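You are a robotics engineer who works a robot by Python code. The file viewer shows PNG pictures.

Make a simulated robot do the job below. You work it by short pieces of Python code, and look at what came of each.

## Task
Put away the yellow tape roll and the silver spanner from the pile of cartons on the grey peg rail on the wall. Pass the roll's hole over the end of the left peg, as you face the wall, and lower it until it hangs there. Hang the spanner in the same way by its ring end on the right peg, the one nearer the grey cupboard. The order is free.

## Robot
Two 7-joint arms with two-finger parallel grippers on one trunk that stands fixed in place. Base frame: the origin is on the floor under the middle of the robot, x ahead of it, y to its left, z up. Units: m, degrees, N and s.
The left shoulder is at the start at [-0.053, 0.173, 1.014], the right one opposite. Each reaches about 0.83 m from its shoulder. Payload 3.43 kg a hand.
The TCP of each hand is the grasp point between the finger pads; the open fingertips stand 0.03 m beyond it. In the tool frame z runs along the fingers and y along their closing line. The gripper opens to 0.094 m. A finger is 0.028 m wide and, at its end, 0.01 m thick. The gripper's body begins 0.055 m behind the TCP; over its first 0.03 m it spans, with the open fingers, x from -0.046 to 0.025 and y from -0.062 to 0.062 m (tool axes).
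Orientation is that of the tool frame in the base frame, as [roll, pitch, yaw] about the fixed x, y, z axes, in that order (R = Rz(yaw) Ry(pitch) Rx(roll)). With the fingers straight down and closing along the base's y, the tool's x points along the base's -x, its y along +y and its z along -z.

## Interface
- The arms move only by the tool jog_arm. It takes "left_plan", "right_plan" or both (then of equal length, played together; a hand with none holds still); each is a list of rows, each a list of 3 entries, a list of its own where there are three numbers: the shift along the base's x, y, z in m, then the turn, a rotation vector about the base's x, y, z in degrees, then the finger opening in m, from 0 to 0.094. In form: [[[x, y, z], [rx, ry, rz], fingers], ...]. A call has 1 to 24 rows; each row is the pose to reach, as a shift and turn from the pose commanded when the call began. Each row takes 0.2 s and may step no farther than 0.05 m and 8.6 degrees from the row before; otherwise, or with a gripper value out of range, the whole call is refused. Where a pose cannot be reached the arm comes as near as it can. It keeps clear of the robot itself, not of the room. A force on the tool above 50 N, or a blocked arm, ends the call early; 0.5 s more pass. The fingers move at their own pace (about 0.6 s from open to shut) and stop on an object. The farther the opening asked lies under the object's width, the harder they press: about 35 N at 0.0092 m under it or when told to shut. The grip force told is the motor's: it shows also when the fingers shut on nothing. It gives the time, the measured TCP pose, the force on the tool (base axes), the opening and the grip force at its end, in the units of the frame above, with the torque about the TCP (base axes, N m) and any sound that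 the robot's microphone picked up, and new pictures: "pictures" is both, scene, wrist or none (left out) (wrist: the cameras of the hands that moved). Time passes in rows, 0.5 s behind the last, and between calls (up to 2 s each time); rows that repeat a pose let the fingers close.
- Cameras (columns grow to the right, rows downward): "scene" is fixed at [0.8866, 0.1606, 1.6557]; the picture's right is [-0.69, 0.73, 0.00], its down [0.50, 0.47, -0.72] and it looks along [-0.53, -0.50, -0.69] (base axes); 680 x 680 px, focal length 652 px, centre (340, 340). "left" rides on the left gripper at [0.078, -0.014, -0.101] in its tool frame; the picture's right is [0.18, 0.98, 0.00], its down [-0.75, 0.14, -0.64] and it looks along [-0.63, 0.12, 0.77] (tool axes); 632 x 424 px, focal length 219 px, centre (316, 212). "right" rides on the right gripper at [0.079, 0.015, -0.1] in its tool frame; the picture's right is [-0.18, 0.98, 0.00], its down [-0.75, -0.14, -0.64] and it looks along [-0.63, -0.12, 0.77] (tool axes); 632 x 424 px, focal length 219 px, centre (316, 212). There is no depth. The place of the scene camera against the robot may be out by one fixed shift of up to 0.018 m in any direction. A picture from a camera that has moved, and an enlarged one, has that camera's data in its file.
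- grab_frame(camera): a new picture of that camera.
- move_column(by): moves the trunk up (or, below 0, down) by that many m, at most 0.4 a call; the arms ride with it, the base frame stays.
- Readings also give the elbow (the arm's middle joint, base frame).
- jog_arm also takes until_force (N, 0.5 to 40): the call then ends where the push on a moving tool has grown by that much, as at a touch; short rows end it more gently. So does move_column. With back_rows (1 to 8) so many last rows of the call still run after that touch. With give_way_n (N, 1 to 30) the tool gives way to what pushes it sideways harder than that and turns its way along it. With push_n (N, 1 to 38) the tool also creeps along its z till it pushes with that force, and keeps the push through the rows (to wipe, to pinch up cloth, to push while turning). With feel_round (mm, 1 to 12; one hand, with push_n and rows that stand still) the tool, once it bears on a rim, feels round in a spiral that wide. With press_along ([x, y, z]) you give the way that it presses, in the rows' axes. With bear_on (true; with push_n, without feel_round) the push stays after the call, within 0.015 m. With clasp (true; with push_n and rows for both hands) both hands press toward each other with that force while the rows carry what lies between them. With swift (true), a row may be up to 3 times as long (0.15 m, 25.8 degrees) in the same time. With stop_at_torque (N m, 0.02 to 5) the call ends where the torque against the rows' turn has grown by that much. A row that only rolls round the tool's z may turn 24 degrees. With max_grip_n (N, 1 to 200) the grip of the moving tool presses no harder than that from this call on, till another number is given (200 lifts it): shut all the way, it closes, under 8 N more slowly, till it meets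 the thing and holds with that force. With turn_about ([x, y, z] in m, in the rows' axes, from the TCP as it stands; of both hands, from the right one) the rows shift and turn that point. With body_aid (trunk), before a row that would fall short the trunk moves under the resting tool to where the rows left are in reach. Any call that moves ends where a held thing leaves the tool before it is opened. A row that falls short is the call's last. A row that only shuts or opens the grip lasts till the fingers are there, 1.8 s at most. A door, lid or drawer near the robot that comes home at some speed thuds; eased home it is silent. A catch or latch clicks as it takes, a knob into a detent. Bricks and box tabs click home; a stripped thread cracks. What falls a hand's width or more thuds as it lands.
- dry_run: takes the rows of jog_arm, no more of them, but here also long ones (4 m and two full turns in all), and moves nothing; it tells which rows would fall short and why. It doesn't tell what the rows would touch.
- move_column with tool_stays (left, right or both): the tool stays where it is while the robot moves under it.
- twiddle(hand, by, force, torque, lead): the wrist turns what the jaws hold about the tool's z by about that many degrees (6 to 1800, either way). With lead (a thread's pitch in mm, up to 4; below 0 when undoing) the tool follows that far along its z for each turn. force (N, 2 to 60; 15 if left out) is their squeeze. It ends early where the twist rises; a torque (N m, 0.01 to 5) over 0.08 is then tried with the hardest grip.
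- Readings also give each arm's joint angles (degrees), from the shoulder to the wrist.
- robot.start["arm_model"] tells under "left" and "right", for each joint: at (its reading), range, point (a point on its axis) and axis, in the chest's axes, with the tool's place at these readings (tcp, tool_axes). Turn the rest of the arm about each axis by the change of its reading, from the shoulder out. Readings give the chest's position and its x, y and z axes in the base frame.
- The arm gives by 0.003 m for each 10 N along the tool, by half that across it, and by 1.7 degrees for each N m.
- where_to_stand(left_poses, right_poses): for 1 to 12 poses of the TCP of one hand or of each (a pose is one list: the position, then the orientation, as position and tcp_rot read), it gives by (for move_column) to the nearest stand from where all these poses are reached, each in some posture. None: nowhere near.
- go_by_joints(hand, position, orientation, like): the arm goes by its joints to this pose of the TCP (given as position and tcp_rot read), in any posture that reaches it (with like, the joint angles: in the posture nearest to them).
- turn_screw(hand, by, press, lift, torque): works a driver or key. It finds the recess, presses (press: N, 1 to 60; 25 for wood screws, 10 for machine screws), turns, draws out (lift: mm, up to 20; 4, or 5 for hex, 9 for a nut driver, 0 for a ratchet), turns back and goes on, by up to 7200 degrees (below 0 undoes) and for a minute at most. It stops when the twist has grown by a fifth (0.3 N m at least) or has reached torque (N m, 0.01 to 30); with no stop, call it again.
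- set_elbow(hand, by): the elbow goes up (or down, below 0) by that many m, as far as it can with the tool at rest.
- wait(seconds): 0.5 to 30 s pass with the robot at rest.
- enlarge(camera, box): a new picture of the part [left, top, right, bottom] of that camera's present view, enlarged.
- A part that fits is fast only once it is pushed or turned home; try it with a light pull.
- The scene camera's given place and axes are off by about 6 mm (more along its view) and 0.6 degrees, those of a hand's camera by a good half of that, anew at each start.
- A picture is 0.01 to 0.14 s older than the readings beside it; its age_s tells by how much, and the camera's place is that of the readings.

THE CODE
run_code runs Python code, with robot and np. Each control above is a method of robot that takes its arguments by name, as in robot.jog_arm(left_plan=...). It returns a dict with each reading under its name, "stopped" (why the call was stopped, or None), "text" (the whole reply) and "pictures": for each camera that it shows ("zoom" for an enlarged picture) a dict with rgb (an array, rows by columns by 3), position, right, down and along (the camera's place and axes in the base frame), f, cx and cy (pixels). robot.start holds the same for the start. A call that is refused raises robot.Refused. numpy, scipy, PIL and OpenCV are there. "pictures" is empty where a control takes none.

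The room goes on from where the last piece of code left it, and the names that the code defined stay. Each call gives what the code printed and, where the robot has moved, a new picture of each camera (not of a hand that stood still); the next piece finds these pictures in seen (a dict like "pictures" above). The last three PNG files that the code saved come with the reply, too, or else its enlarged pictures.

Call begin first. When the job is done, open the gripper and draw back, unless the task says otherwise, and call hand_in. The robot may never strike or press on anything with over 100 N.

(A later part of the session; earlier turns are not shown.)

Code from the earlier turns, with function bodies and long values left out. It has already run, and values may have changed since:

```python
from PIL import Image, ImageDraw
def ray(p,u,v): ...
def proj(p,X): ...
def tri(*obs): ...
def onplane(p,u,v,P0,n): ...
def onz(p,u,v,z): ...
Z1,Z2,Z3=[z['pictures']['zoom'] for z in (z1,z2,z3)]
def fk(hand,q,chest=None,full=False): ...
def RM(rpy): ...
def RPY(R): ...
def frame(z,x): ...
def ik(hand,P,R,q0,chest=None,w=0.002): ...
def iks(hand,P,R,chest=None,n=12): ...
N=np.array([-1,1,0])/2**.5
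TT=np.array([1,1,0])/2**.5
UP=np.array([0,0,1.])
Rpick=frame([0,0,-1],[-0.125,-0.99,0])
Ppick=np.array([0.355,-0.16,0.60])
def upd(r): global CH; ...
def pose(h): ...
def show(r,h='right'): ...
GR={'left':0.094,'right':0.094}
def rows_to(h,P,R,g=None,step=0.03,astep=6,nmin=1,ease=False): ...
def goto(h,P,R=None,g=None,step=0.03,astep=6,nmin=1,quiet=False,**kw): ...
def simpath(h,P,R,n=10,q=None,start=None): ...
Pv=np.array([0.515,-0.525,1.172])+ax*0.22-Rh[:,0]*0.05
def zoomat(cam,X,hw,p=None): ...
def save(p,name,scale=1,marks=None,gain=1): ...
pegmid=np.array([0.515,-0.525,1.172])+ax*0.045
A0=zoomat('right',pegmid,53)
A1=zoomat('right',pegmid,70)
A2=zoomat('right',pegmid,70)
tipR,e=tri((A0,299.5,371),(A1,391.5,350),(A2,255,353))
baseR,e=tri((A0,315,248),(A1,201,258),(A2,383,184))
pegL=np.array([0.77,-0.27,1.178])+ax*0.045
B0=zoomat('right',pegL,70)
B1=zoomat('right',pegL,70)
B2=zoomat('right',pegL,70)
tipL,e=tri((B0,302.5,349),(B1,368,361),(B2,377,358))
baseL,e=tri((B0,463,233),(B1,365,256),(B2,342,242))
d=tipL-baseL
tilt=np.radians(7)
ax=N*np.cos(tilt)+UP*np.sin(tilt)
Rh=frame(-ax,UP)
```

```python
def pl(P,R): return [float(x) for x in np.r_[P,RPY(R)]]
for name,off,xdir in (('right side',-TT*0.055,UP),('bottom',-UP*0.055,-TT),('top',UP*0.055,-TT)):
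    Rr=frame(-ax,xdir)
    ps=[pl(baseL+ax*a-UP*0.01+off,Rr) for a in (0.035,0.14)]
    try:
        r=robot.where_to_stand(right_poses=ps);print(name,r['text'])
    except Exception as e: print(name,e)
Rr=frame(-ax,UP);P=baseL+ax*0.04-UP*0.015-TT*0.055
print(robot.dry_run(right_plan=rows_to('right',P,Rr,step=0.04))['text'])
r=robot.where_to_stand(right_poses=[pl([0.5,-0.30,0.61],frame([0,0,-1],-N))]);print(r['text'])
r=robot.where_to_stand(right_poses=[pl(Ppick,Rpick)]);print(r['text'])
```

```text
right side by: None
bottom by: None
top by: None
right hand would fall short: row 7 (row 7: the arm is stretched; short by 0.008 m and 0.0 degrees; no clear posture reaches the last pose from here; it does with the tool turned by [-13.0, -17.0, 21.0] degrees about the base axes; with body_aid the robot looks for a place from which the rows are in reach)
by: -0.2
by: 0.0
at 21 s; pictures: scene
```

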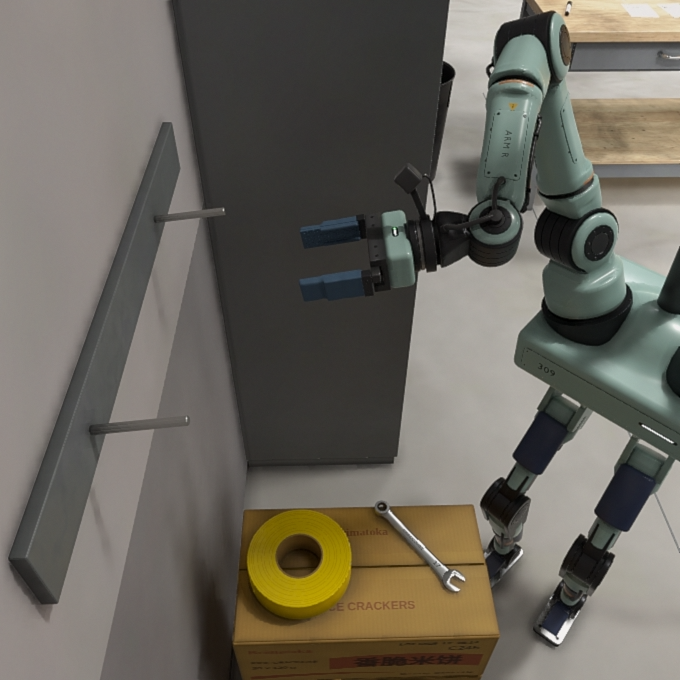

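```python
Pa=np.array([0.37,-0.2,0.9])
q=simpath('right',Pa,Rpick)
print()
q=simpath('right',[0.355,-0.155,0.6],Rpick,q=q,start=(Pa,Rpick),n=5)
rows=rows_to('right',Pa,Rpick,astep=7)
p0,R0=pose('right')
rows.append([(np.array([0.355,-0.155,0.6])-p0).tolist(),rows[-1][1],0.094])
print(len(rows),robot.dry_run(right_plan=rows)['text'])
```

```text
[  16.    5.   38.  116. -106.   75.  -63.] 0.0 [ 0.0474 -0.2777  1.3034] [ 0.2904 -0.1384  1.1965]
[ 16.   8.  39. 114. -98.  77. -61.] 0.0 [ 0.0602 -0.2789  1.2982] [ 0.2994 -0.1298  1.196 ]
[ 15.  10.  39. 112. -90.  78. -59.] 0.0 [ 0.0719 -0.2804  1.2927] [ 0.3093 -0.1258  1.1944]
[ 16.  12.  40. 110. -83.  77. -56.] 0.0 [ 0.0825 -0.2825  1.2869] [ 0.3197 -0.1262  1.191 ]
[ 17.  14.  40. 108. -76.  76. -54.] 0.0 [ 0.0919 -0.2857  1.2807] [ 0.3302 -0.1308  1.1852]
[ 18.  16.  41. 107. -69.  74. -52.] 0.0 [ 0.1004 -0.2901  1.2739] [ 0.3404 -0.1392  1.1766]
[ 21.  18.  41. 106. -63.  71. -51.] 0.0 [ 0.1082 -0.2961  1.2664] [ 0.3499 -0.1509  1.1645]
[ 23.  20.  42. 105. -57.  68. -50.] 0.0 [ 0.1156 -0.3038  1.2575] [ 0.3582 -0.1653  1.1487]
[ 27.  23.  42. 105. -51.  64. -50.] 0.0 [ 0.1228 -0.3136  1.2467] [ 0.365  -0.1819  1.1289]
[ 30.  25.  43. 105. -45.  60. -50.] 0.0 [ 0.13   -0.3256  1.2332] [ 0.37   -0.1999  1.105 ]

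[ 28.  32.  38. 108. -53.  53. -43.] 0.0 [ 0.1555 -0.3287  1.2066] [ 0.367  -0.1909  1.045 ]
[ 25.  39.  33. 109. -61.  47. -36.] 0.0 [ 0.1824 -0.327   1.1743] [ 0.364  -0.1819  0.985 ]
[ 23.  47.  28. 108. -69.  42. -30.] 0.0 [ 0.2081 -0.3203  1.1365] [ 0.361  -0.1729  0.925 ]
[ 21.  55.  23. 104. -77.  38. -24.] 0.0 [ 0.2298 -0.3094  1.0936] [ 0.358  -0.1639  0.865 ]
[ 19.  64.  19.  99. -83.  35. -19.] 0.0 [ 0.2453 -0.2953  1.0461] [ 0.355  -0.1549  0.805 ]
15 every row is in reach
at 21 s; pictures: scene
```

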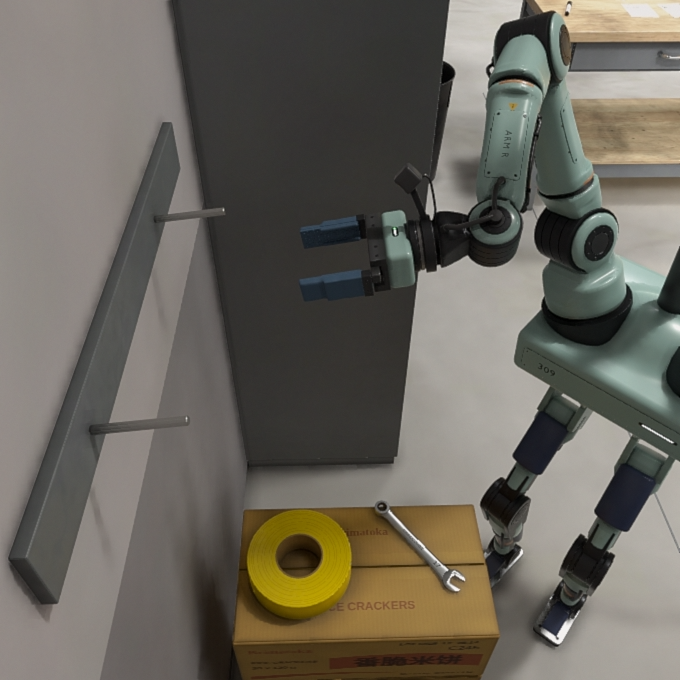

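```python
goto('right',Pa,Rpick,astep=6.5)
goto('right',[0.45,-0.2,0.74],Rpick); upd(robot.wait(seconds=0.5))
C0=robot.grab_frame(camera='right')['pictures']['right']
C0s=zoomat('right',[0.357,-0.14,0.575],140,C0); save(C0s,'a0.png',scale=1.5)
C0r=zoomat('right',[0.535,-0.257,0.6],120,C0); save(C0r,'a1.png',scale=1.5)
```

```text
stopped: None | pos [0.3707, -0.1995, 0.9001] rot [179.6, -0.1, -97.3] F [0.1, 0.4, -0.6] T [-0.02, -0.02, 0.01] open 0.094 grip 0.0 q [29.6, 25.5, 42.4, 104.9, -44.9, 60.0, -49.9] elbow [0.1311, -0.3249, 1.2344] chest [-0.083, 0.0006, 1.0179]
stopped: None | pos [0.4489, -0.1995, 0.7386] rot [-179.9, 0.1, -97.2] F [0.5, -0.1, 0.3] T [-0.02, -0.03, 0.0] open 0.094 grip 0.1 q [22.7, 53.2, 31.3, 84.4, -59.0, 53.5, -49.0] elbow [0.2235, -0.3157, 1.1041] chest [-0.0835, 0.0006, 1.0173]
at 27 s; pictures: scene, right, a0.png, a1.png
```

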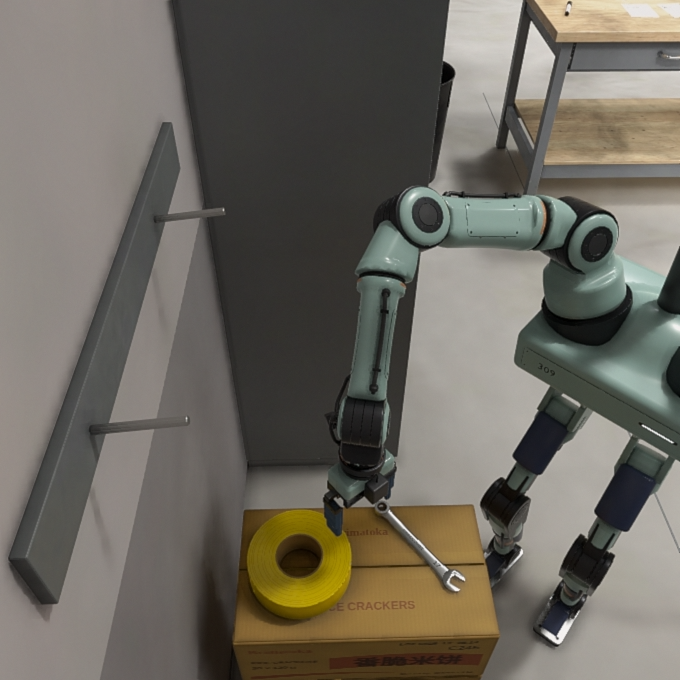

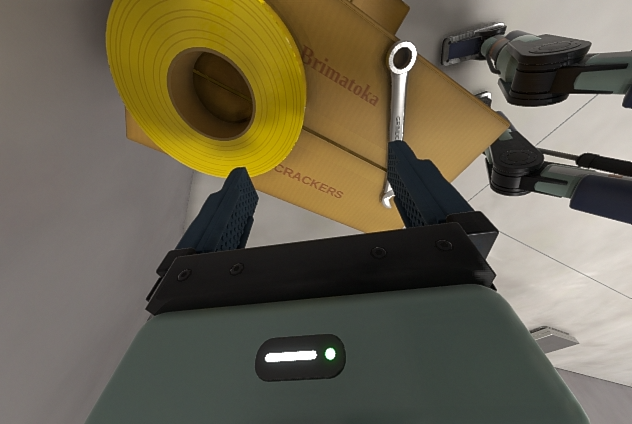

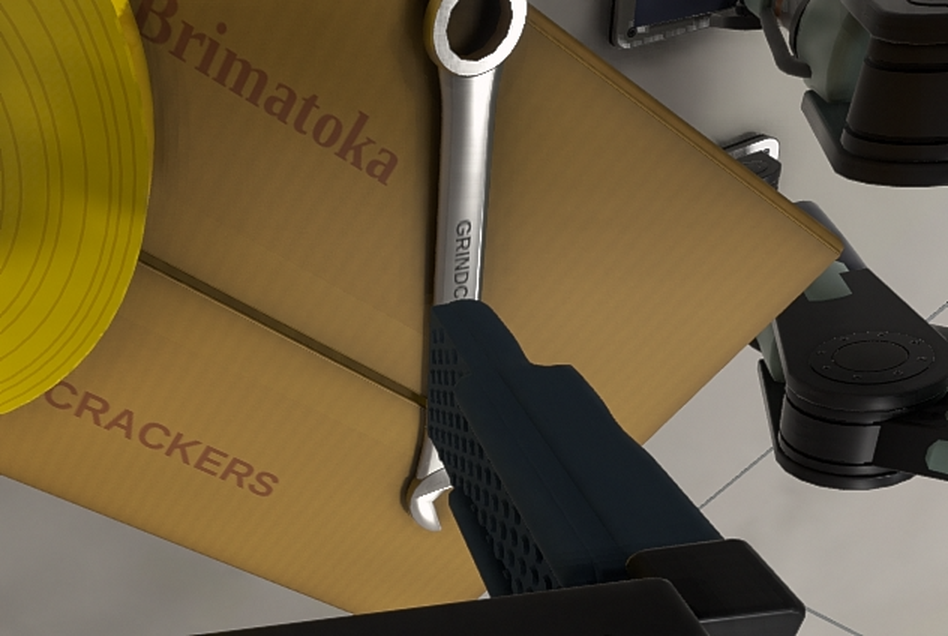

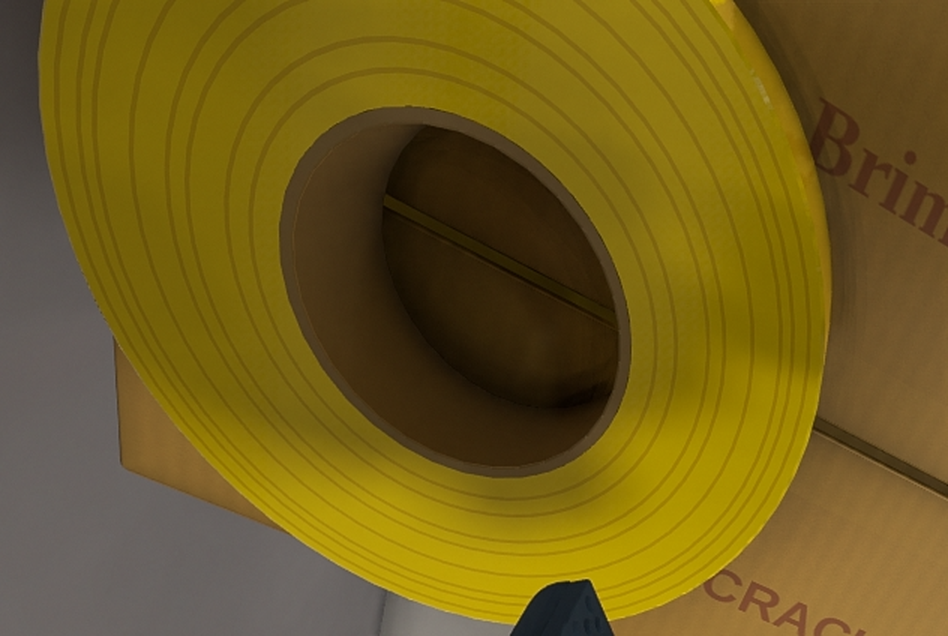

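```python
C0ring=zoomat('right',[0.347,-0.228,0.575],53,C0); save(C0ring,'a0.png')
goto('right',[0.33,-0.2,0.72],Rpick); upd(robot.wait(seconds=0.5))
C1=robot.grab_frame(camera='right')['pictures']['right']
C1ring=zoomat('right',[0.347,-0.228,0.575],53,C1); save(C1ring,'a1.png')
C1jaw=zoomat('right',[0.368,-0.055,0.575],53,C1); save(C1jaw,'a2.png')
```

```text
stopped: None | pos [0.3305, -0.2005, 0.7194] rot [-179.8, 0.1, -97.3] F [-0.2, 0.2, -0.4] T [0.01, 0.05, -0.01] open 0.094 grip 0.0 q [26.3, 42.3, 25.7, 114.9, -72.1, 37.4, -28.6] elbow [0.1925, -0.3349, 1.1551] chest [-0.083, 0.0005, 1.0176]
at 29 s; pictures: scene, right, a0.png, a1.png, a2.png
```

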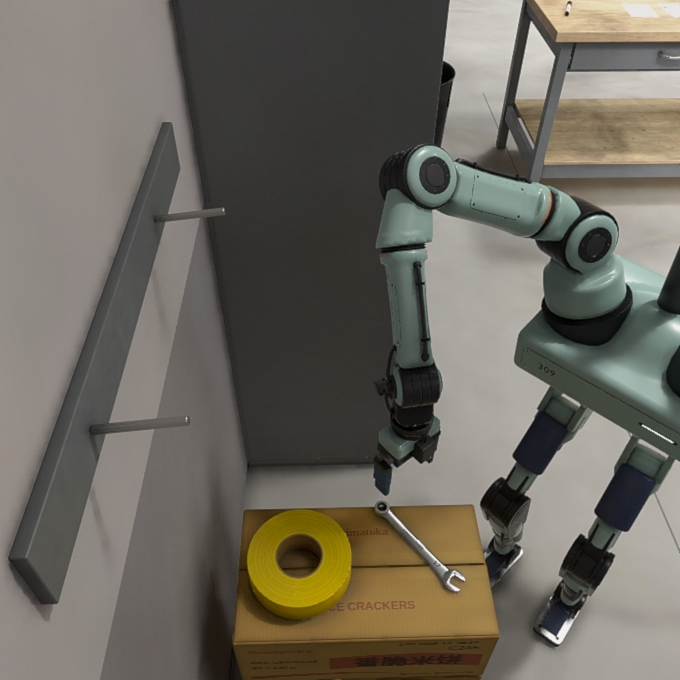

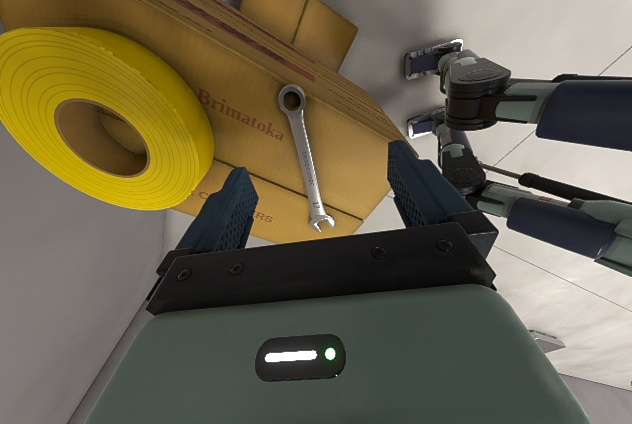

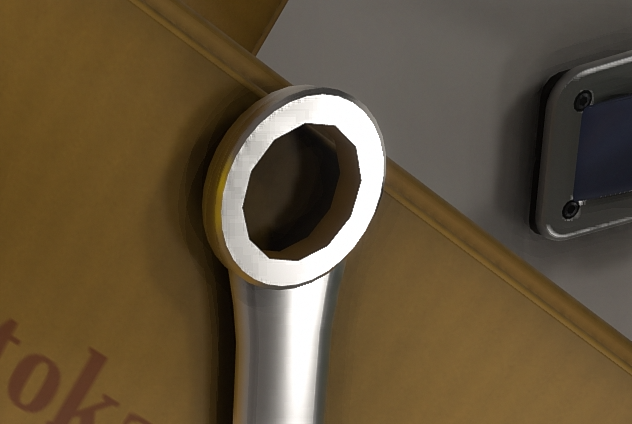

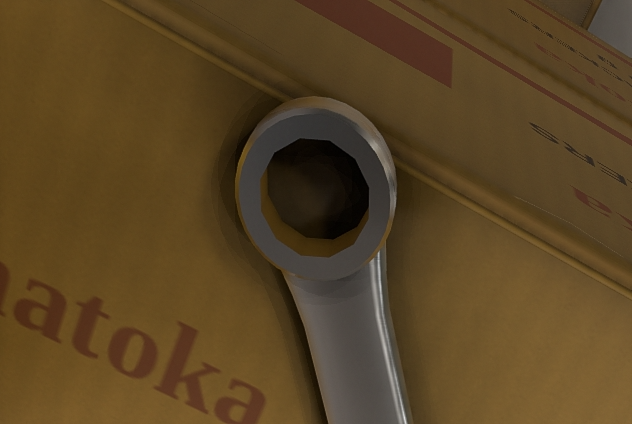

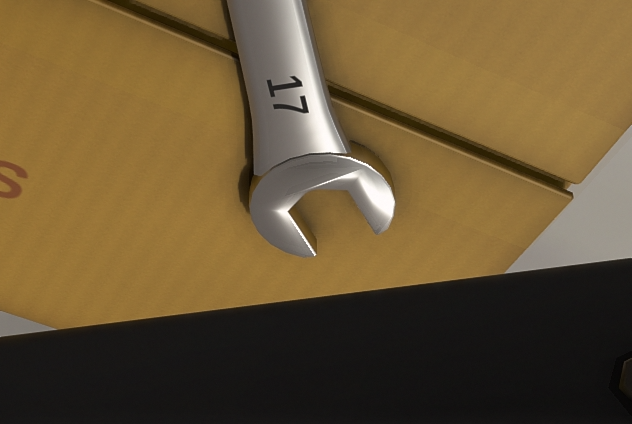

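```python
ring,e=tri((C0ring,302,191.5),(C1ring,314.5,198));print('ring top',ring,e)
zt=ring[2]
def circ(pts):
    pts=np.array(pts)[:,:2];A=np.c_[2*pts,np.ones(len(pts))];b=(pts**2).sum(1);x=np.linalg.lstsq(A,b,rcond=None)[0]
    r=np.sqrt(x[2]+x[0]**2+x[1]**2);return x[:2],r,np.std(np.linalg.norm(pts-x[:2],axis=1))
print('hole',circ([onz(C1ring,u,v,zt) for u,v in [(300,138),(329,140),(355,158),(369,187),(368,219),(352,245),(325,258),(296,255),(273,238),(261,210),(262,180),(276,153)]]))
sh=[(onz(C1ring,327,420,zt-0.004),onz(C1ring,413,420,zt-0.004)),(onz(C1jaw,229,10,zt-0.004),onz(C1jaw,305,4,zt-0.004)),(onz(C1jaw,250,120,zt-0.004),onz(C1jaw,333,110,zt-0.004))]
for a,b in sh: print((a+b)/2,np.linalg.norm(a-b))
print('jaw tips',onz(C1jaw,315,256,zt-0.002),onz(C1jaw,378,235,zt-0.002))
m=(sh[1][0]+sh[1][1])/2;d=ring-m;d[2]=0;d/=np.linalg.norm(d);print(d)
# roll
inner0=[(293,240),(420,124),(619,340),(500,466),(320,160),(560,440),(350,385),(560,208)]
inner0=[(u/1.5,v/1.5) for u,v in inner0]
inner1=[(57,118),(78,101),(120,115),(146,148),(143,170),(124,177),(85,164)]
for z in (0.61,0.615,0.62,0.625,0.63):
    print(z,circ([onz(C0r,u,v,z) for u,v in inner0]),circ([onz(C1,u,v,z) for u,v in inner1]))
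print('carton corner',tri((C0,511,123),(C1,428,160)))
C1roll=robot.enlarge(camera='right',box=[0,20,280,215])['pictures']['zoom']; save(C1roll,'a0.png',scale=1.5,gain=1.3)
```

```text
ring top [ 0.3479 -0.2304  0.5687] [0.0007, 0.0007]
hole (array([ 0.348 , -0.2294]), np.float64(0.009782899942958403), np.float64(0.0001605907199210387))
[ 0.3532 -0.1881  0.5647] 0.017030013300431756
[ 0.3633 -0.114   0.5647] 0.017909807131003503
[ 0.3678 -0.0812  0.5647] 0.021032970794342302
jaw tips [ 0.3762 -0.0335  0.5667] [ 0.3577 -0.036   0.5667]
[-0.1312 -0.9914  0.    ]
0.61 (array([ 0.5331, -0.2607]), np.float64(0.03660914251087155), np.float64(0.000773538311706628)) (array([ 0.5311, -0.2588]), np.float64(0.03890748051633405), np.float64(0.0014139856896483222))
0.615 (array([ 0.5307, -0.2612]), np.float64(0.03580348356476967), np.float64(0.0007565150213961604)) (array([ 0.5257, -0.2593]), np.float64(0.037973551555306795), np.float64(0.0013800446025228192))
0.62 (array([ 0.5283, -0.2616]), np.float64(0.0349978246186613), np.float64(0.0007394917310857657)) (array([ 0.5202, -0.2597]), np.float64(0.03703962259428507), np.float64(0.0013461035153973363))
0.625 (array([ 0.5259, -0.262 ]), np.float64(0.034192165672567484), np.float64(0.0007224684407753178)) (array([ 0.5148, -0.2602]), np.float64(0.03610569363325642), np.float64(0.0013121624282718249))
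0.63 (array([ 0.5235, -0.2624]), np.float64(0.03338650672646579), np.float64(0.0007054451504648359)) (array([ 0.5094, -0.2607]), np.float64(0.03517176467222859), np.float64(0.0012782213411463095))
carton corner (array([ 0.2021, -0.1012,  0.5362]), [0.0057, 0.0057])
at 29 s; pictures: a0.png
```

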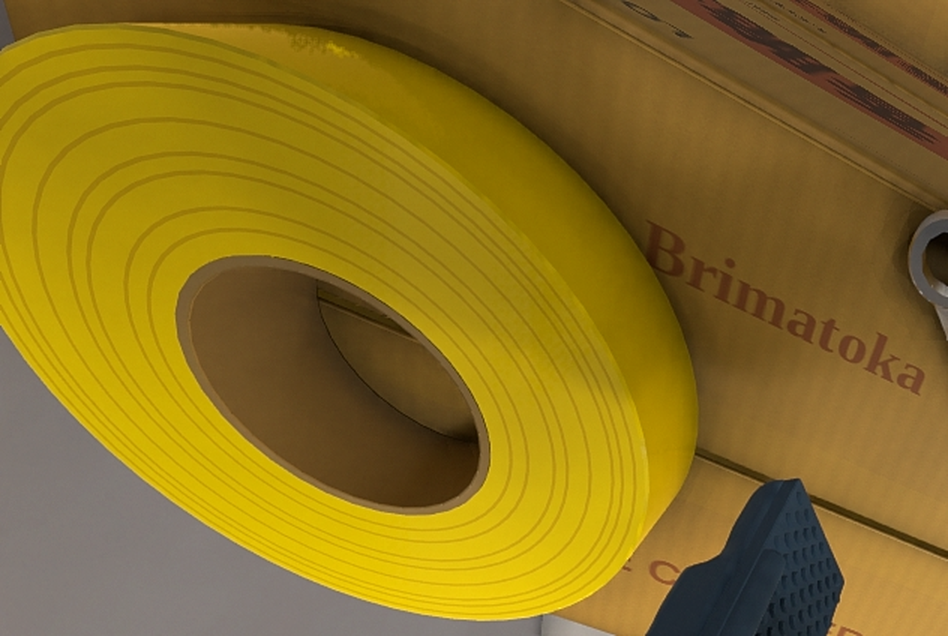

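```python
dsp=d.copy()
Rpick=frame([0,0,-1],dsp)
G=np.array([0.348,-0.2300,0])-dsp*0.078
goto('right',[G[0],G[1],0.66],Rpick,g=0.042,step=0.02)
goto('right',[G[0],G[1],0.616],Rpick,step=0.012); upd(robot.wait(seconds=0.5))
D0=robot.grab_frame(camera='right')['pictures']['right']
D0z=robot.enlarge(camera='right',box=[170,10,470,212])['pictures']['zoom']
p,R=pose('right')
save(D0z,'a0.png',scale=1.5,gain=1.4,marks=[p+R@np.array([x,y,0.03]) for x in(-0.014,0.014) for y in(-0.021,0.021)]+[ring]+[np.array([G[0],G[1],0.566])])
```

```text
stopped: None | pos [0.3583, -0.1522, 0.6602] rot [-180.0, 0.1, -97.2] F [0.2, -0.6, 1.2] T [-0.02, 0.02, 0.01] open 0.0423 grip 0.1 q [19.4, 55.8, 23.1, 104.1, -76.9, 38.5, -22.4] elbow [0.2329, -0.3025, 1.0957] chest [-0.0829, 0.0005, 1.0178]
stopped: None | pos [0.3573, -0.1529, 0.6169] rot [179.7, -0.2, -97.8] F [0.4, -0.3, -0.8] T [-0.02, 0.02, 0.01] open 0.0423 grip 0.1 q [18.6, 62.1, 19.6, 99.6, -80.3, 35.9, -20.3] elbow [0.2455, -0.2942, 1.058] chest [-0.0831, 0.0005, 1.0178]
at 32 s; pictures: scene, right, a0.png
```

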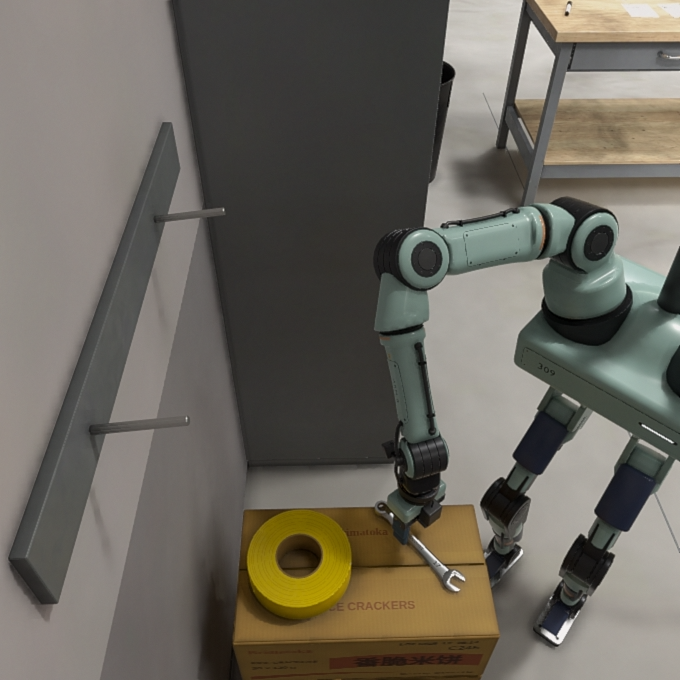

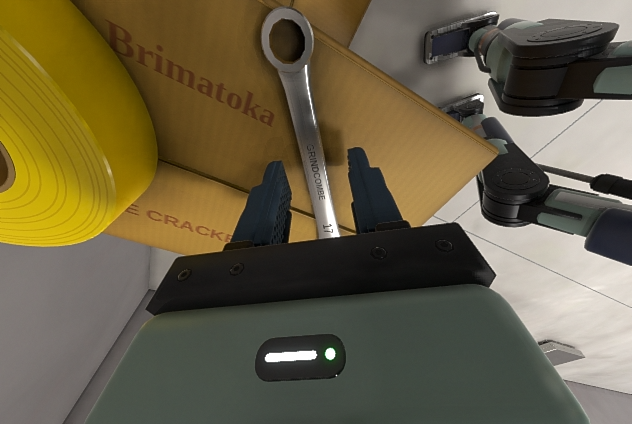

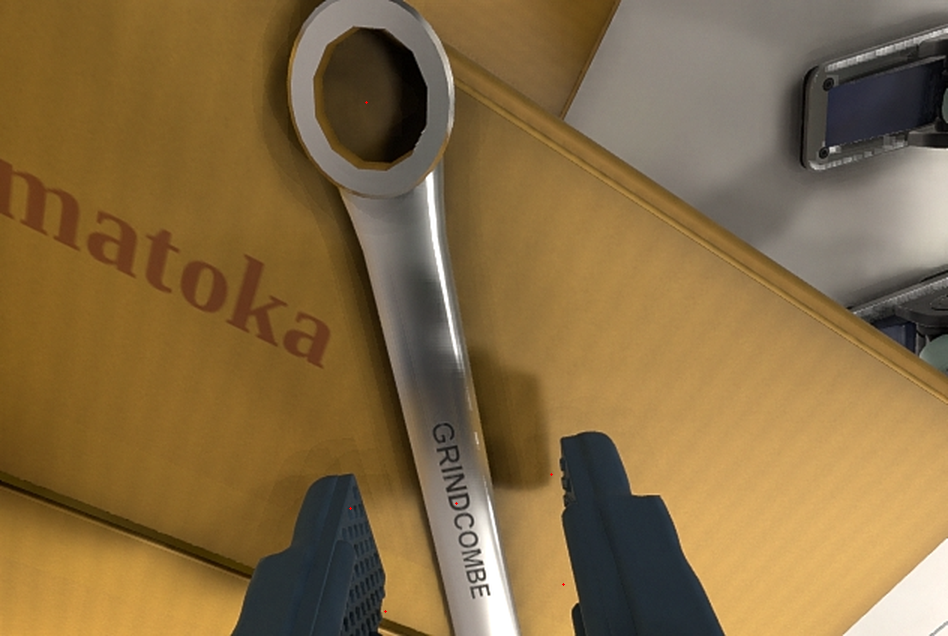

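```python
def totool(pic,p,R):
    q=dict(pic);q['position']=R.T@(np.array(pic['position'])-p)
    for k in('right','down','along'): q[k]=R.T@np.array(pic[k])
    return q
F0=robot.enlarge(camera='right',box=[250,130,390,224])['pictures']['zoom']
p,R=pose('right');F0t=totool(F0,p,R);print({k:v for k,v in F0t.items() if k!='rgb'})
save(F0,'a0.png',scale=1.5,gain=2.5)
print(tri((C0ring,302,191.5),(C1ring,314.5,198),(D0z,371/1.5,96/1.5)))
```

```text
{'position': array([ 0.0808,  0.0151, -0.0976]), 'right': array([-0.1858,  0.9826, -0.0005]), 'down': array([-0.7521, -0.1425, -0.6434]), 'along': array([-0.6323, -0.1192,  0.7656]), 'f': 987.4, 'cx': 298.0, 'cy': 369.9, 'age_s': 0.046}
(array([ 0.3476, -0.2306,  0.5685]), [0.0005, 0.001, 0.0008])
at 32 s; pictures: a0.png
```

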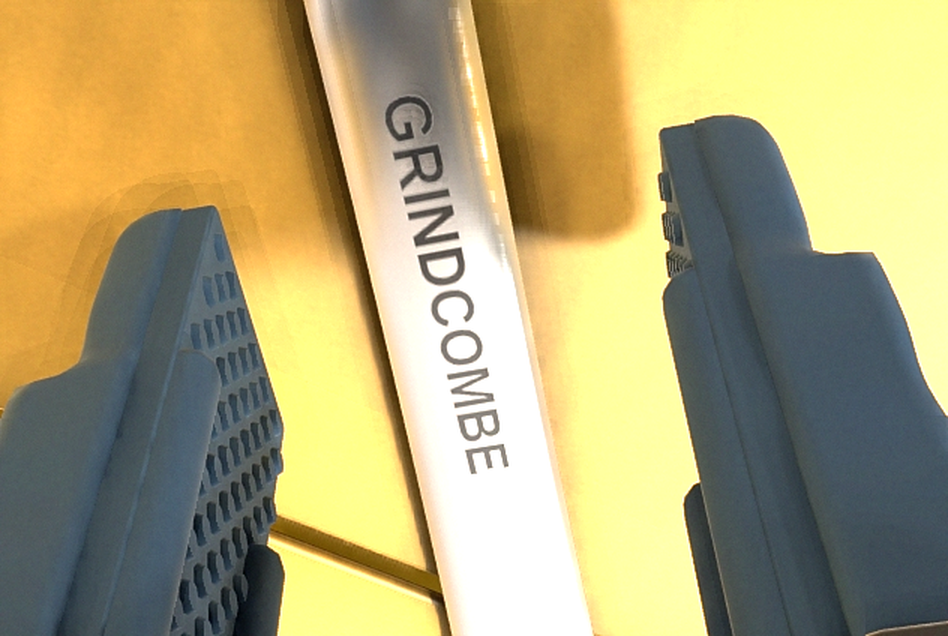

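```python
for z in (0.02,0.025,0.03,0.035,0.04):
    a=onz(F0t,215/1.5,207/1.5,z);b=onz(F0t,660/1.5,129/1.5,z);c=onz(F0t,283/1.5,435/1.5,z)
    print(z,a,b,c,'sep',round(b[1]-a[1],4),'mid',round((a[1]+b[1])/2,4))
# open fingers from earlier views (same camera in the tool frame)
def retool(pic):
    q=dict(pic)
    for k in('position','right','down','along'): q[k]=F0t[k]
    return q
for z in (0.02,0.025,0.03,0.035,0.04):
    a=onz(retool(C1roll),799/1.5,479/1.5,z);b=onz(retool(C0s),432/1.5,305/1.5,z);c=onz(retool(C1roll),844/1.5,583/1.5,z)
    print(z,a,b,c,'sep',round(b[1]-a[1],4),'mid',round((a[1]+b[1])/2,4))
```

```text
0.02 [ 0.0261 -0.0156  0.02  ] [0.026  0.0229 0.02  ] [ 0.0016 -0.016   0.02  ] sep 0.0385 mid 0.0036
0.025 [ 0.0237 -0.017   0.025 ] [0.0237 0.0232 0.025 ] [-0.0018 -0.0174  0.025 ] sep 0.0402 mid 0.0031
0.03 [ 0.0214 -0.0183  0.03  ] [0.0213 0.0236 0.03  ] [-0.0052 -0.0187  0.03  ] sep 0.0418 mid 0.0026
0.035 [ 0.0191 -0.0196  0.035 ] [0.019  0.0239 0.035 ] [-0.0085 -0.02    0.035 ] sep 0.0435 mid 0.0022
0.04 [ 0.0168 -0.0209  0.04  ] [0.0167 0.0242 0.04  ] [-0.0119 -0.0213  0.04  ] sep 0.0451 mid 0.0017
0.02 [ 0.0262 -0.0384  0.02  ] [0.0261 0.0456 0.02  ] [ 0.0021 -0.0386  0.02  ] sep 0.084 mid 0.0036
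0.025 [ 0.0239 -0.0407  0.025 ] [0.0238 0.0469 0.025 ] [-0.0012 -0.0409  0.025 ] sep 0.0876 mid 0.0031
0.03 [ 0.0216 -0.0429  0.03  ] [0.0214 0.0482 0.03  ] [-0.0046 -0.0432  0.03  ] sep 0.0912 mid 0.0026
0.035 [ 0.0193 -0.0452  0.035 ] [0.0191 0.0495 0.035 ] [-0.0079 -0.0455  0.035 ] sep 0.0947 mid 0.0022
0.04 [ 0.0169 -0.0475  0.04  ] [0.0168 0.0508 0.04  ] [-0.0112 -0.0477  0.04  ] sep 0.0983 mid 0.0017
at 32 s; pictures: none, as the robot has not moved
```

```python
OFF=np.array([0.0046,0.002,0.0063])
G2=G-Rpick@np.array([0.0,OFF[1],0]);
goto('right',[G2[0],G2[1],0.606],Rpick,step=0.006)
r=goto('right',[G2[0],G2[1],0.585],Rpick,step=0.0015,until_force=3)
print(r['text'])
```

```text
stopped: None | pos [0.3597, -0.1548, 0.605] rot [180.0, 0.2, -97.8] F [-0.3, -0.1, -0.2] T [0.02, 0.02, -0.02] open 0.0423 grip 0.0 q [18.7, 63.7, 19.1, 97.8, -80.9, 35.1, -20.7] elbow [0.2447, -0.2926, 1.0525] chest [-0.083, 0.0005, 1.0178]
stopped: stopped in row 11 (right hand): the force on the tool changed by as much as was asked; the commanded pose now lies on the row's line, as far along as the tool got | pos [0.3615, -0.153, 0.5945] rot [-179.7, -0.1, -97.2] F [-0.5, 0.4, 0.0] T [0.02, 0.02, -0.02] open 0.0423 grip 0.2 q [18.8, 65.6, 18.9, 96.6, -83.1, 35.0, -19.7] elbow [0.2484, -0.292, 1.0405] chest [-0.0831, 0.0005, 1.0178]
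clock: 35.6
left_position: [0.2707, 0.2194, 1.2196]
left_tcp_rot: [180.0, 0.1, -180.0]
left_ft_force: [0.2, 0.1, 0.2]
left_torque: [-0.04, -0.03, 0.02]
left_opening: 0.0942
left_gripper_force: 0.0
left_joint angles: [-44.5, -4.5, -19.4, 78.6, -23.8, 105.8, 17.2]
left_elbow: [-0.0021, 0.2884, 1.3137]
right_position: [0.3615, -0.153, 0.5945]
right_tcp_rot: [-179.7, -0.1, -97.2]
right_ft_force: [-0.5, 0.4, 0.0]
right_torque: [0.02, 0.02, -0.02]
right_opening: 0.0423
right_gripper_force: 0.2
right_joint angles: [18.8, 65.6, 18.9, 96.6, -83.1, 35.0, -19.7]
right_elbow: [0.2484, -0.292, 1.0405]
right joints allow a turn about the tool's z of: [310.0, -150.0]
trunk travel left (down, up): [-0.29, 0.045]
chest position: [-0.0831, 0.0005, 1.0178]
chest axes: [[0.991, 0.0, -0.1338], [0.0, 1.0, 0.0], [0.1338, 0.0, 0.991]]
stopped in row 11 (right hand): the force on the tool changed by as much as was asked; the commanded pose now lies on the row's line, as far along as the tool got
at 36 s; pictures: scene, right
```

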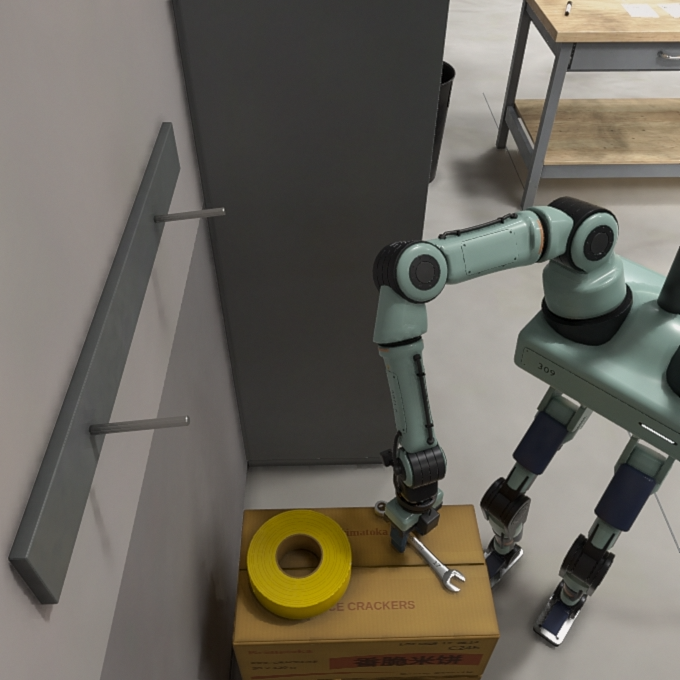

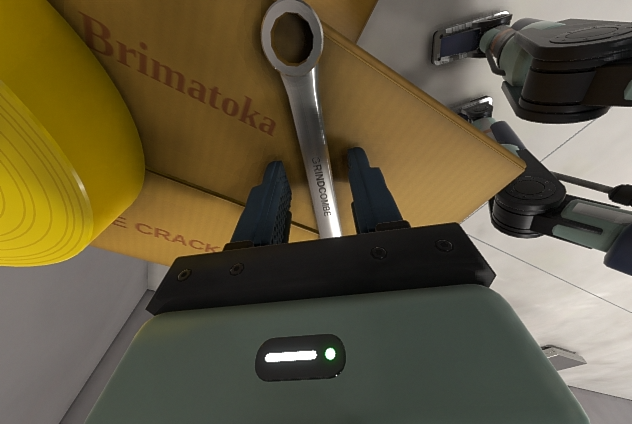

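```python
def rel(h,dp,rv=(0,0,0),g=None,n=None,step=0.01,astep=4,hold=0,quiet=False,**kw):
    dp=np.array(dp,float);rv=np.array(rv,float)
    if g is not None: GR[h]=g
    if n is None: n=max(1,int(np.ceil(np.linalg.norm(dp)/step)),int(np.ceil(np.linalg.norm(rv)/astep)))
    rows=[[(dp*(i+1)/n).tolist(),(rv*(i+1)/n).tolist(),GR[h]] for i in range(n)]
    rows+=[rows[-1]]*hold
    r=upd(robot.jog_arm(**{h+'_plan':rows},**kw))
    if not quiet: show(r,h)
    return r
rel('right',[0,0,0.002])
rel('right',dsp*0.005+np.array([-0.0005,0,0]))
rel('right',[0,0,-0.0012],hold=2)
rel('right',[0,0,0],g=0.026,hold=2)
rel('right',[0,0,0],g=0.0,hold=4)
E0=robot.enlarge(camera='right',box=[150,0,490,228])['pictures']['zoom']; save(E0,'a0.png',scale=1.5,gain=1.4)
```

```text
stopped: None | pos [0.3611, -0.1525, 0.5967] rot [-179.7, -0.1, -97.2] F [0.0, 0.3, -0.1] T [-0.02, -0.01, 0.0] open 0.0423 grip 0.1 q [18.8, 65.3, 18.9, 96.9, -83.0, 35.0, -19.6] elbow [0.2483, -0.2916, 1.0414] chest [-0.083, 0.0005, 1.0178]
stopped: None | pos [0.3598, -0.1581, 0.598] rot [-179.7, -0.1, -97.2] F [0.7, -0.2, -0.4] T [-0.05, 0.02, 0.0] open 0.0423 grip 0.0 q [19.3, 65.0, 18.8, 97.1, -83.1, 34.7, -20.1] elbow [0.2451, -0.2944, 1.0448] chest [-0.0831, 0.0004, 1.0178]
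stopped: None | pos [0.3594, -0.1577, 0.5954] rot [-179.7, -0.1, -97.2] F [-0.5, -0.1, -0.2] T [-0.01, -0.02, -0.01] open 0.0423 grip 0.1 q [19.3, 65.1, 18.7, 97.0, -83.1, 34.7, -20.0] elbow [0.2465, -0.2922, 1.041] chest [-0.083, 0.0005, 1.0178]
stopped: None | pos [0.3594, -0.1577, 0.5954] rot [-179.7, -0.1, -97.2] F [0.8, 0.3, -0.4] T [0.02, 0.05, -0.01] open 0.0262 grip 0.1 q [19.3, 65.1, 18.7, 97.0, -83.1, 34.7, -20.0] elbow [0.2465, -0.2922, 1.041] chest [-0.083, 0.0005, 1.0178]
stopped: None | pos [0.3594, -0.1576, 0.5954] rot [-179.7, 0.0, -97.2] F [-0.3, -0.4, -0.3] T [0.08, -0.02, -0.01] open 0.0167 grip 34.5 q [19.3, 65.1, 18.7, 97.0, -83.1, 34.6, -20.0] elbow [0.2465, -0.2922, 1.041] chest [-0.083, 0.0005, 1.0178]
at 40 s; pictures: scene, right, a0.png
```

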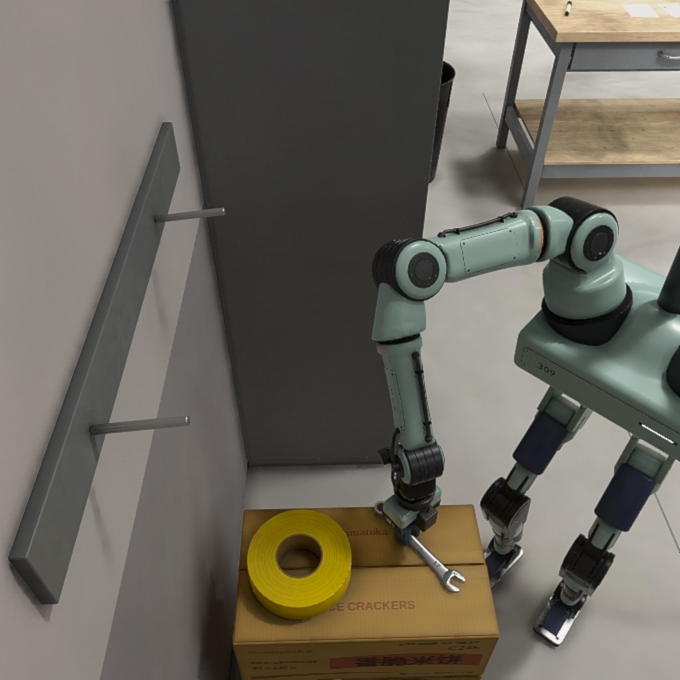

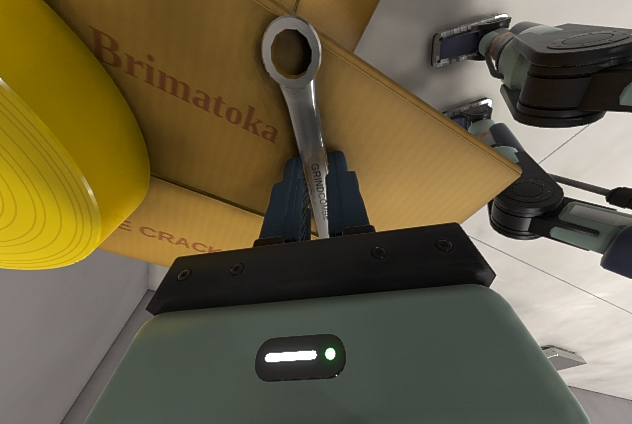

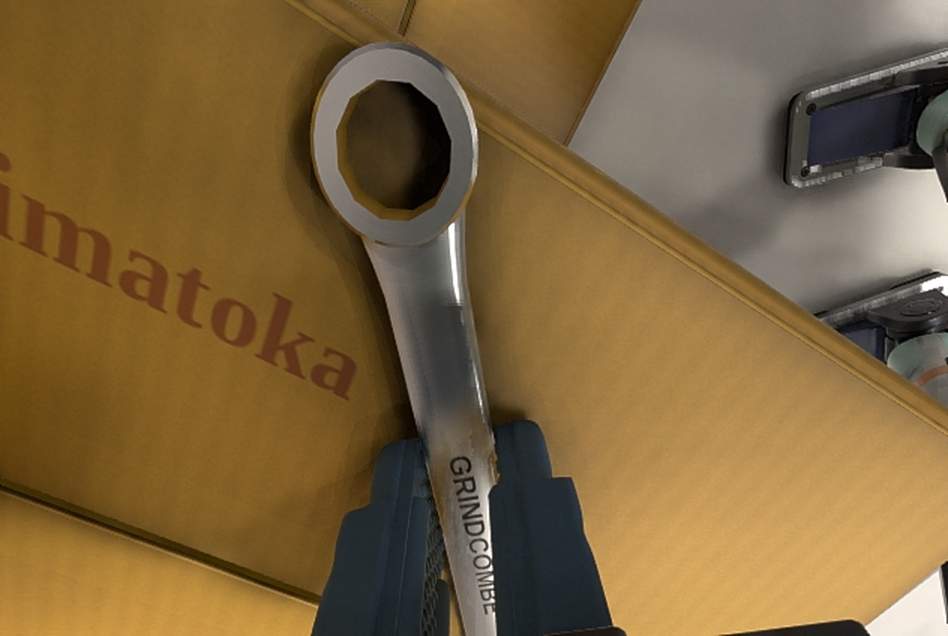

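```python
rel('right',[0,0,0.012],step=0.002)
rel('right',[0,0,0.02],step=0.005)
r=upd(robot.wait(seconds=1.5));show(r)
E1=robot.enlarge(camera='right',box=[150,0,490,228])['pictures']['zoom']; save(E1,'a0.png',scale=1.5,gain=1.4)
zs=zoomat('scene',pose('right')[0]+[0,0.02,-0.02],70); save(zs,'a1.png',gain=1.3)
```

```text
stopped: None | pos [0.3613, -0.1582, 0.6074] rot [-179.7, -0.1, -97.2] F [-0.2, 0.1, -0.9] T [-0.04, -0.01, -0.02] open 0.0167 grip 35.0 q [19.2, 63.4, 19.2, 98.3, -82.1, 35.2, -20.3] elbow [0.2447, -0.2966, 1.0509] chest [-0.083, 0.0005, 1.0178]
stopped: None | pos [0.3597, -0.1584, 0.6273] rot [-179.7, -0.2, -97.3] F [0.5, 0.0, -0.2] T [-0.06, -0.02, 0.03] open 0.0167 grip 34.7 q [19.1, 60.3, 20.2, 100.6, -80.3, 36.1, -21.1] elbow [0.2427, -0.2995, 1.067] chest [-0.083, 0.0005, 1.0178]
stopped: None | pos [0.3597, -0.1582, 0.627] rot [-179.7, -0.2, -97.2] F [1.0, 0.5, -1.8] T [-0.06, 0.02, 0.0] open 0.0167 grip 35.6 q [19.1, 60.4, 20.2, 100.6, -80.3, 36.1, -21.1] elbow [0.2411, -0.2979, 1.0695] chest [-0.083, 0.0005, 1.0178]
at 44 s; pictures: scene, right, a0.png, a1.png
```

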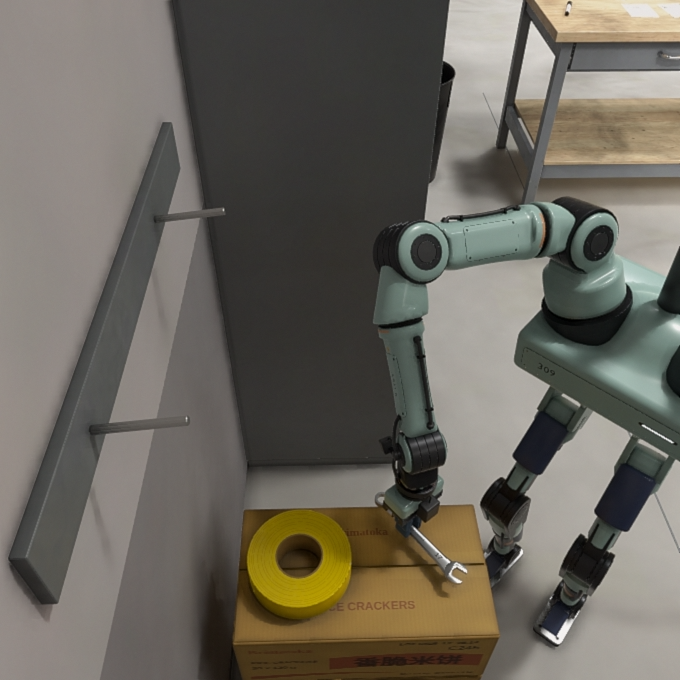

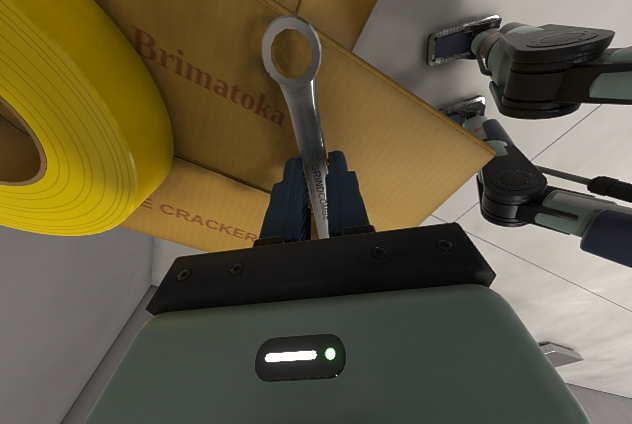

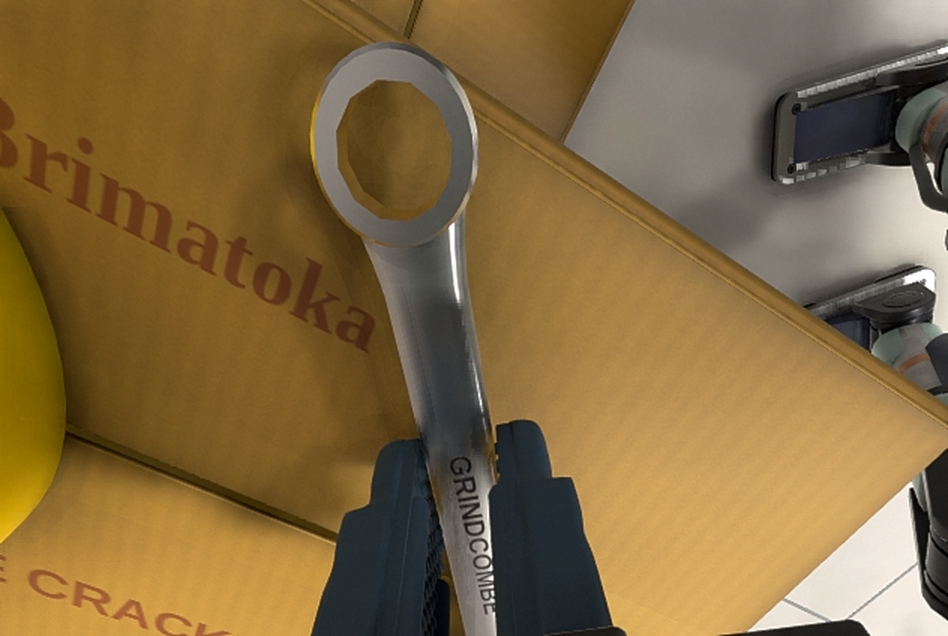

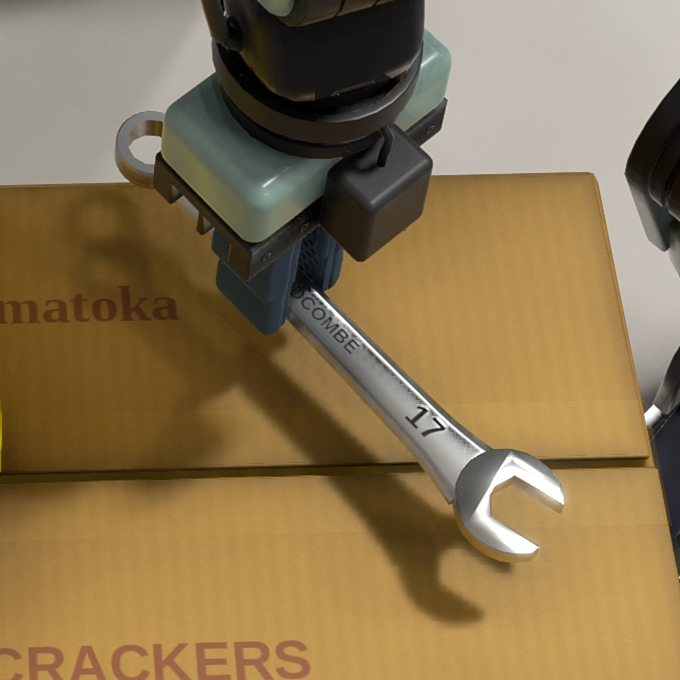

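```python
E1t=retool(E1)
hole=[(380,80),(410,82),(436,101),(451,136),(450,174),(437,204),(413,219),(384,218),(357,200),(339,168),(337,131),(350,98)]
c,rr,sd=circ([onz(E1t,u/1.5,v/1.5,0.027) for u,v in hole]);print(c,rr,sd)
ringT=np.array([c[0],c[1],0.027])   # apparent, camera-side face
axR=(tipR-baseR)/np.linalg.norm(tipR-baseR)
t4=np.radians(4);Rs=frame(-(N*np.cos(t4)+UP*np.sin(t4)),UP)
Ppre=tipR+axR*0.09-Rs@ringT
print(Ppre)
goto('right',[0.37,-0.2,0.9],Rpick,step=0.02)
simpath('right',Ppre,Rs)
print(robot.dry_run(right_plan=rows_to('right',Ppre,Rs,astep=5))['text'])
```

```text
[0.0734 0.0022] 0.009687622645456665 9.937495719141333e-05
[ 0.3707 -0.3714  1.1131]
stopped: None | pos [0.368, -0.1987, 0.8996] rot [179.9, 0.3, -97.7] F [0.2, 0.1, -1.6] T [-0.05, 0.01, 0.0] open 0.0167 grip 35.0 q [30.5, 25.7, 43.3, 105.2, -45.3, 59.6, -49.3] elbow [0.1341, -0.3258, 1.2327] chest [-0.0822, 0.0008, 1.0178]
[ 28.  22.  42. 107. -52.  62. -49.] 0.0 [ 0.1177 -0.3161  1.2497] [ 0.3573 -0.1874  1.1236]
[ 26.  18.  42. 110. -58.  65. -48.] 0.0 [ 0.1056 -0.3077  1.2627] [ 0.3445 -0.1766  1.1378]
[ 25.  15.  41. 112. -65.  67. -48.] 0.0 [ 0.0929 -0.3009  1.2738] [ 0.3302 -0.1682  1.1473]
[ 24.  12.  41. 115. -73.  68. -48.] 0.0 [ 0.0797 -0.2953  1.2834] [ 0.3148 -0.1631  1.1526]
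[ 24.   9.  40. 119. -81.  69. -48.] 0.0 [ 0.0658 -0.2906  1.2918] [ 0.2988 -0.1617  1.154 ]
[ 25.   6.  39. 122. -89.  69. -48.] 0.0 [ 0.0514 -0.2864  1.2992] [ 0.2827 -0.1647  1.1522]
[ 26.   3.  38. 126. -99.  69. -48.] 0.0 [ 0.0368 -0.2822  1.3058] [ 0.2669 -0.1726  1.1479]
[  27.   -0.   36.  129. -109.   68.  -46.] 0.0 [ 0.0226 -0.2779  1.3113] [ 0.2519 -0.1855  1.1417]
[  30.   -3.   34.  132. -122.   67.  -44.] 0.0 [ 0.0098 -0.2736  1.3157] [ 0.2382 -0.2036  1.1346]
[  32.   -5.   31.  135. -135.   66.  -41.] 0.0 [-0.0004 -0.27    1.3188] [ 0.2261 -0.2268  1.1273]
every row is in reach
at 47 s; pictures: scene, right
```

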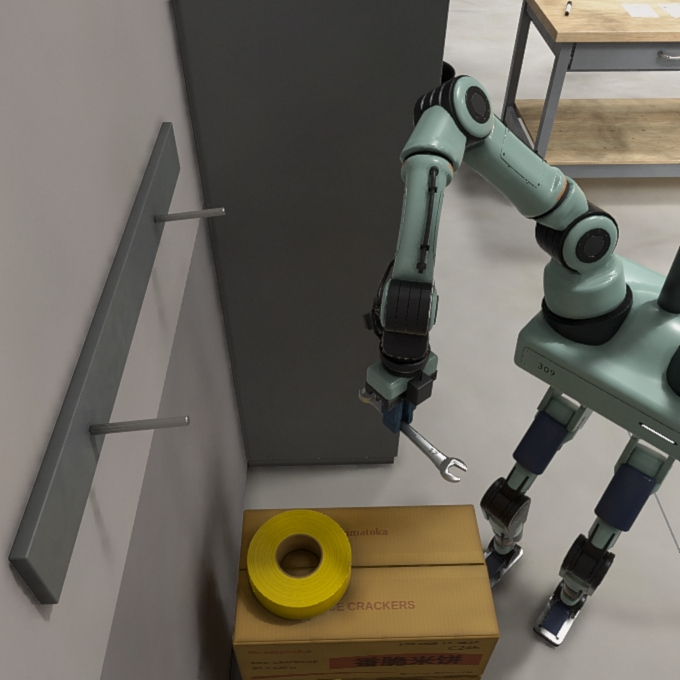

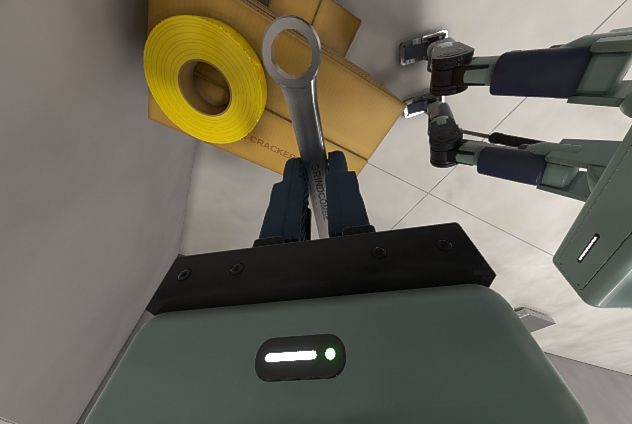

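```python
goto('right',Ppre,Rs,astep=4.5,step=0.02); upd(robot.wait(seconds=0.7))
def ringview(name='a0.png'):
    z=robot.enlarge(camera='right',box=[225,0,365,94])['pictures']['zoom']
    save(z,name,scale=1.5,gain=1.3,marks=[tipR,baseR]);return z
H0=ringview()
```

```text
stopped: None | pos [0.374, -0.3717, 1.1122] rot [180.0, -85.9, -45.0] F [0.0, -0.3, -1.4] T [0.01, 0.01, -0.01] open 0.0167 grip 34.9 q [28.5, -4.5, 27.5, 134.2, -135.1, 66.6, -41.4] elbow [0.0008, -0.2738, 1.3165] chest [-0.0821, 0.0006, 1.0178]
at 52 s; pictures: scene, right, a0.png
```

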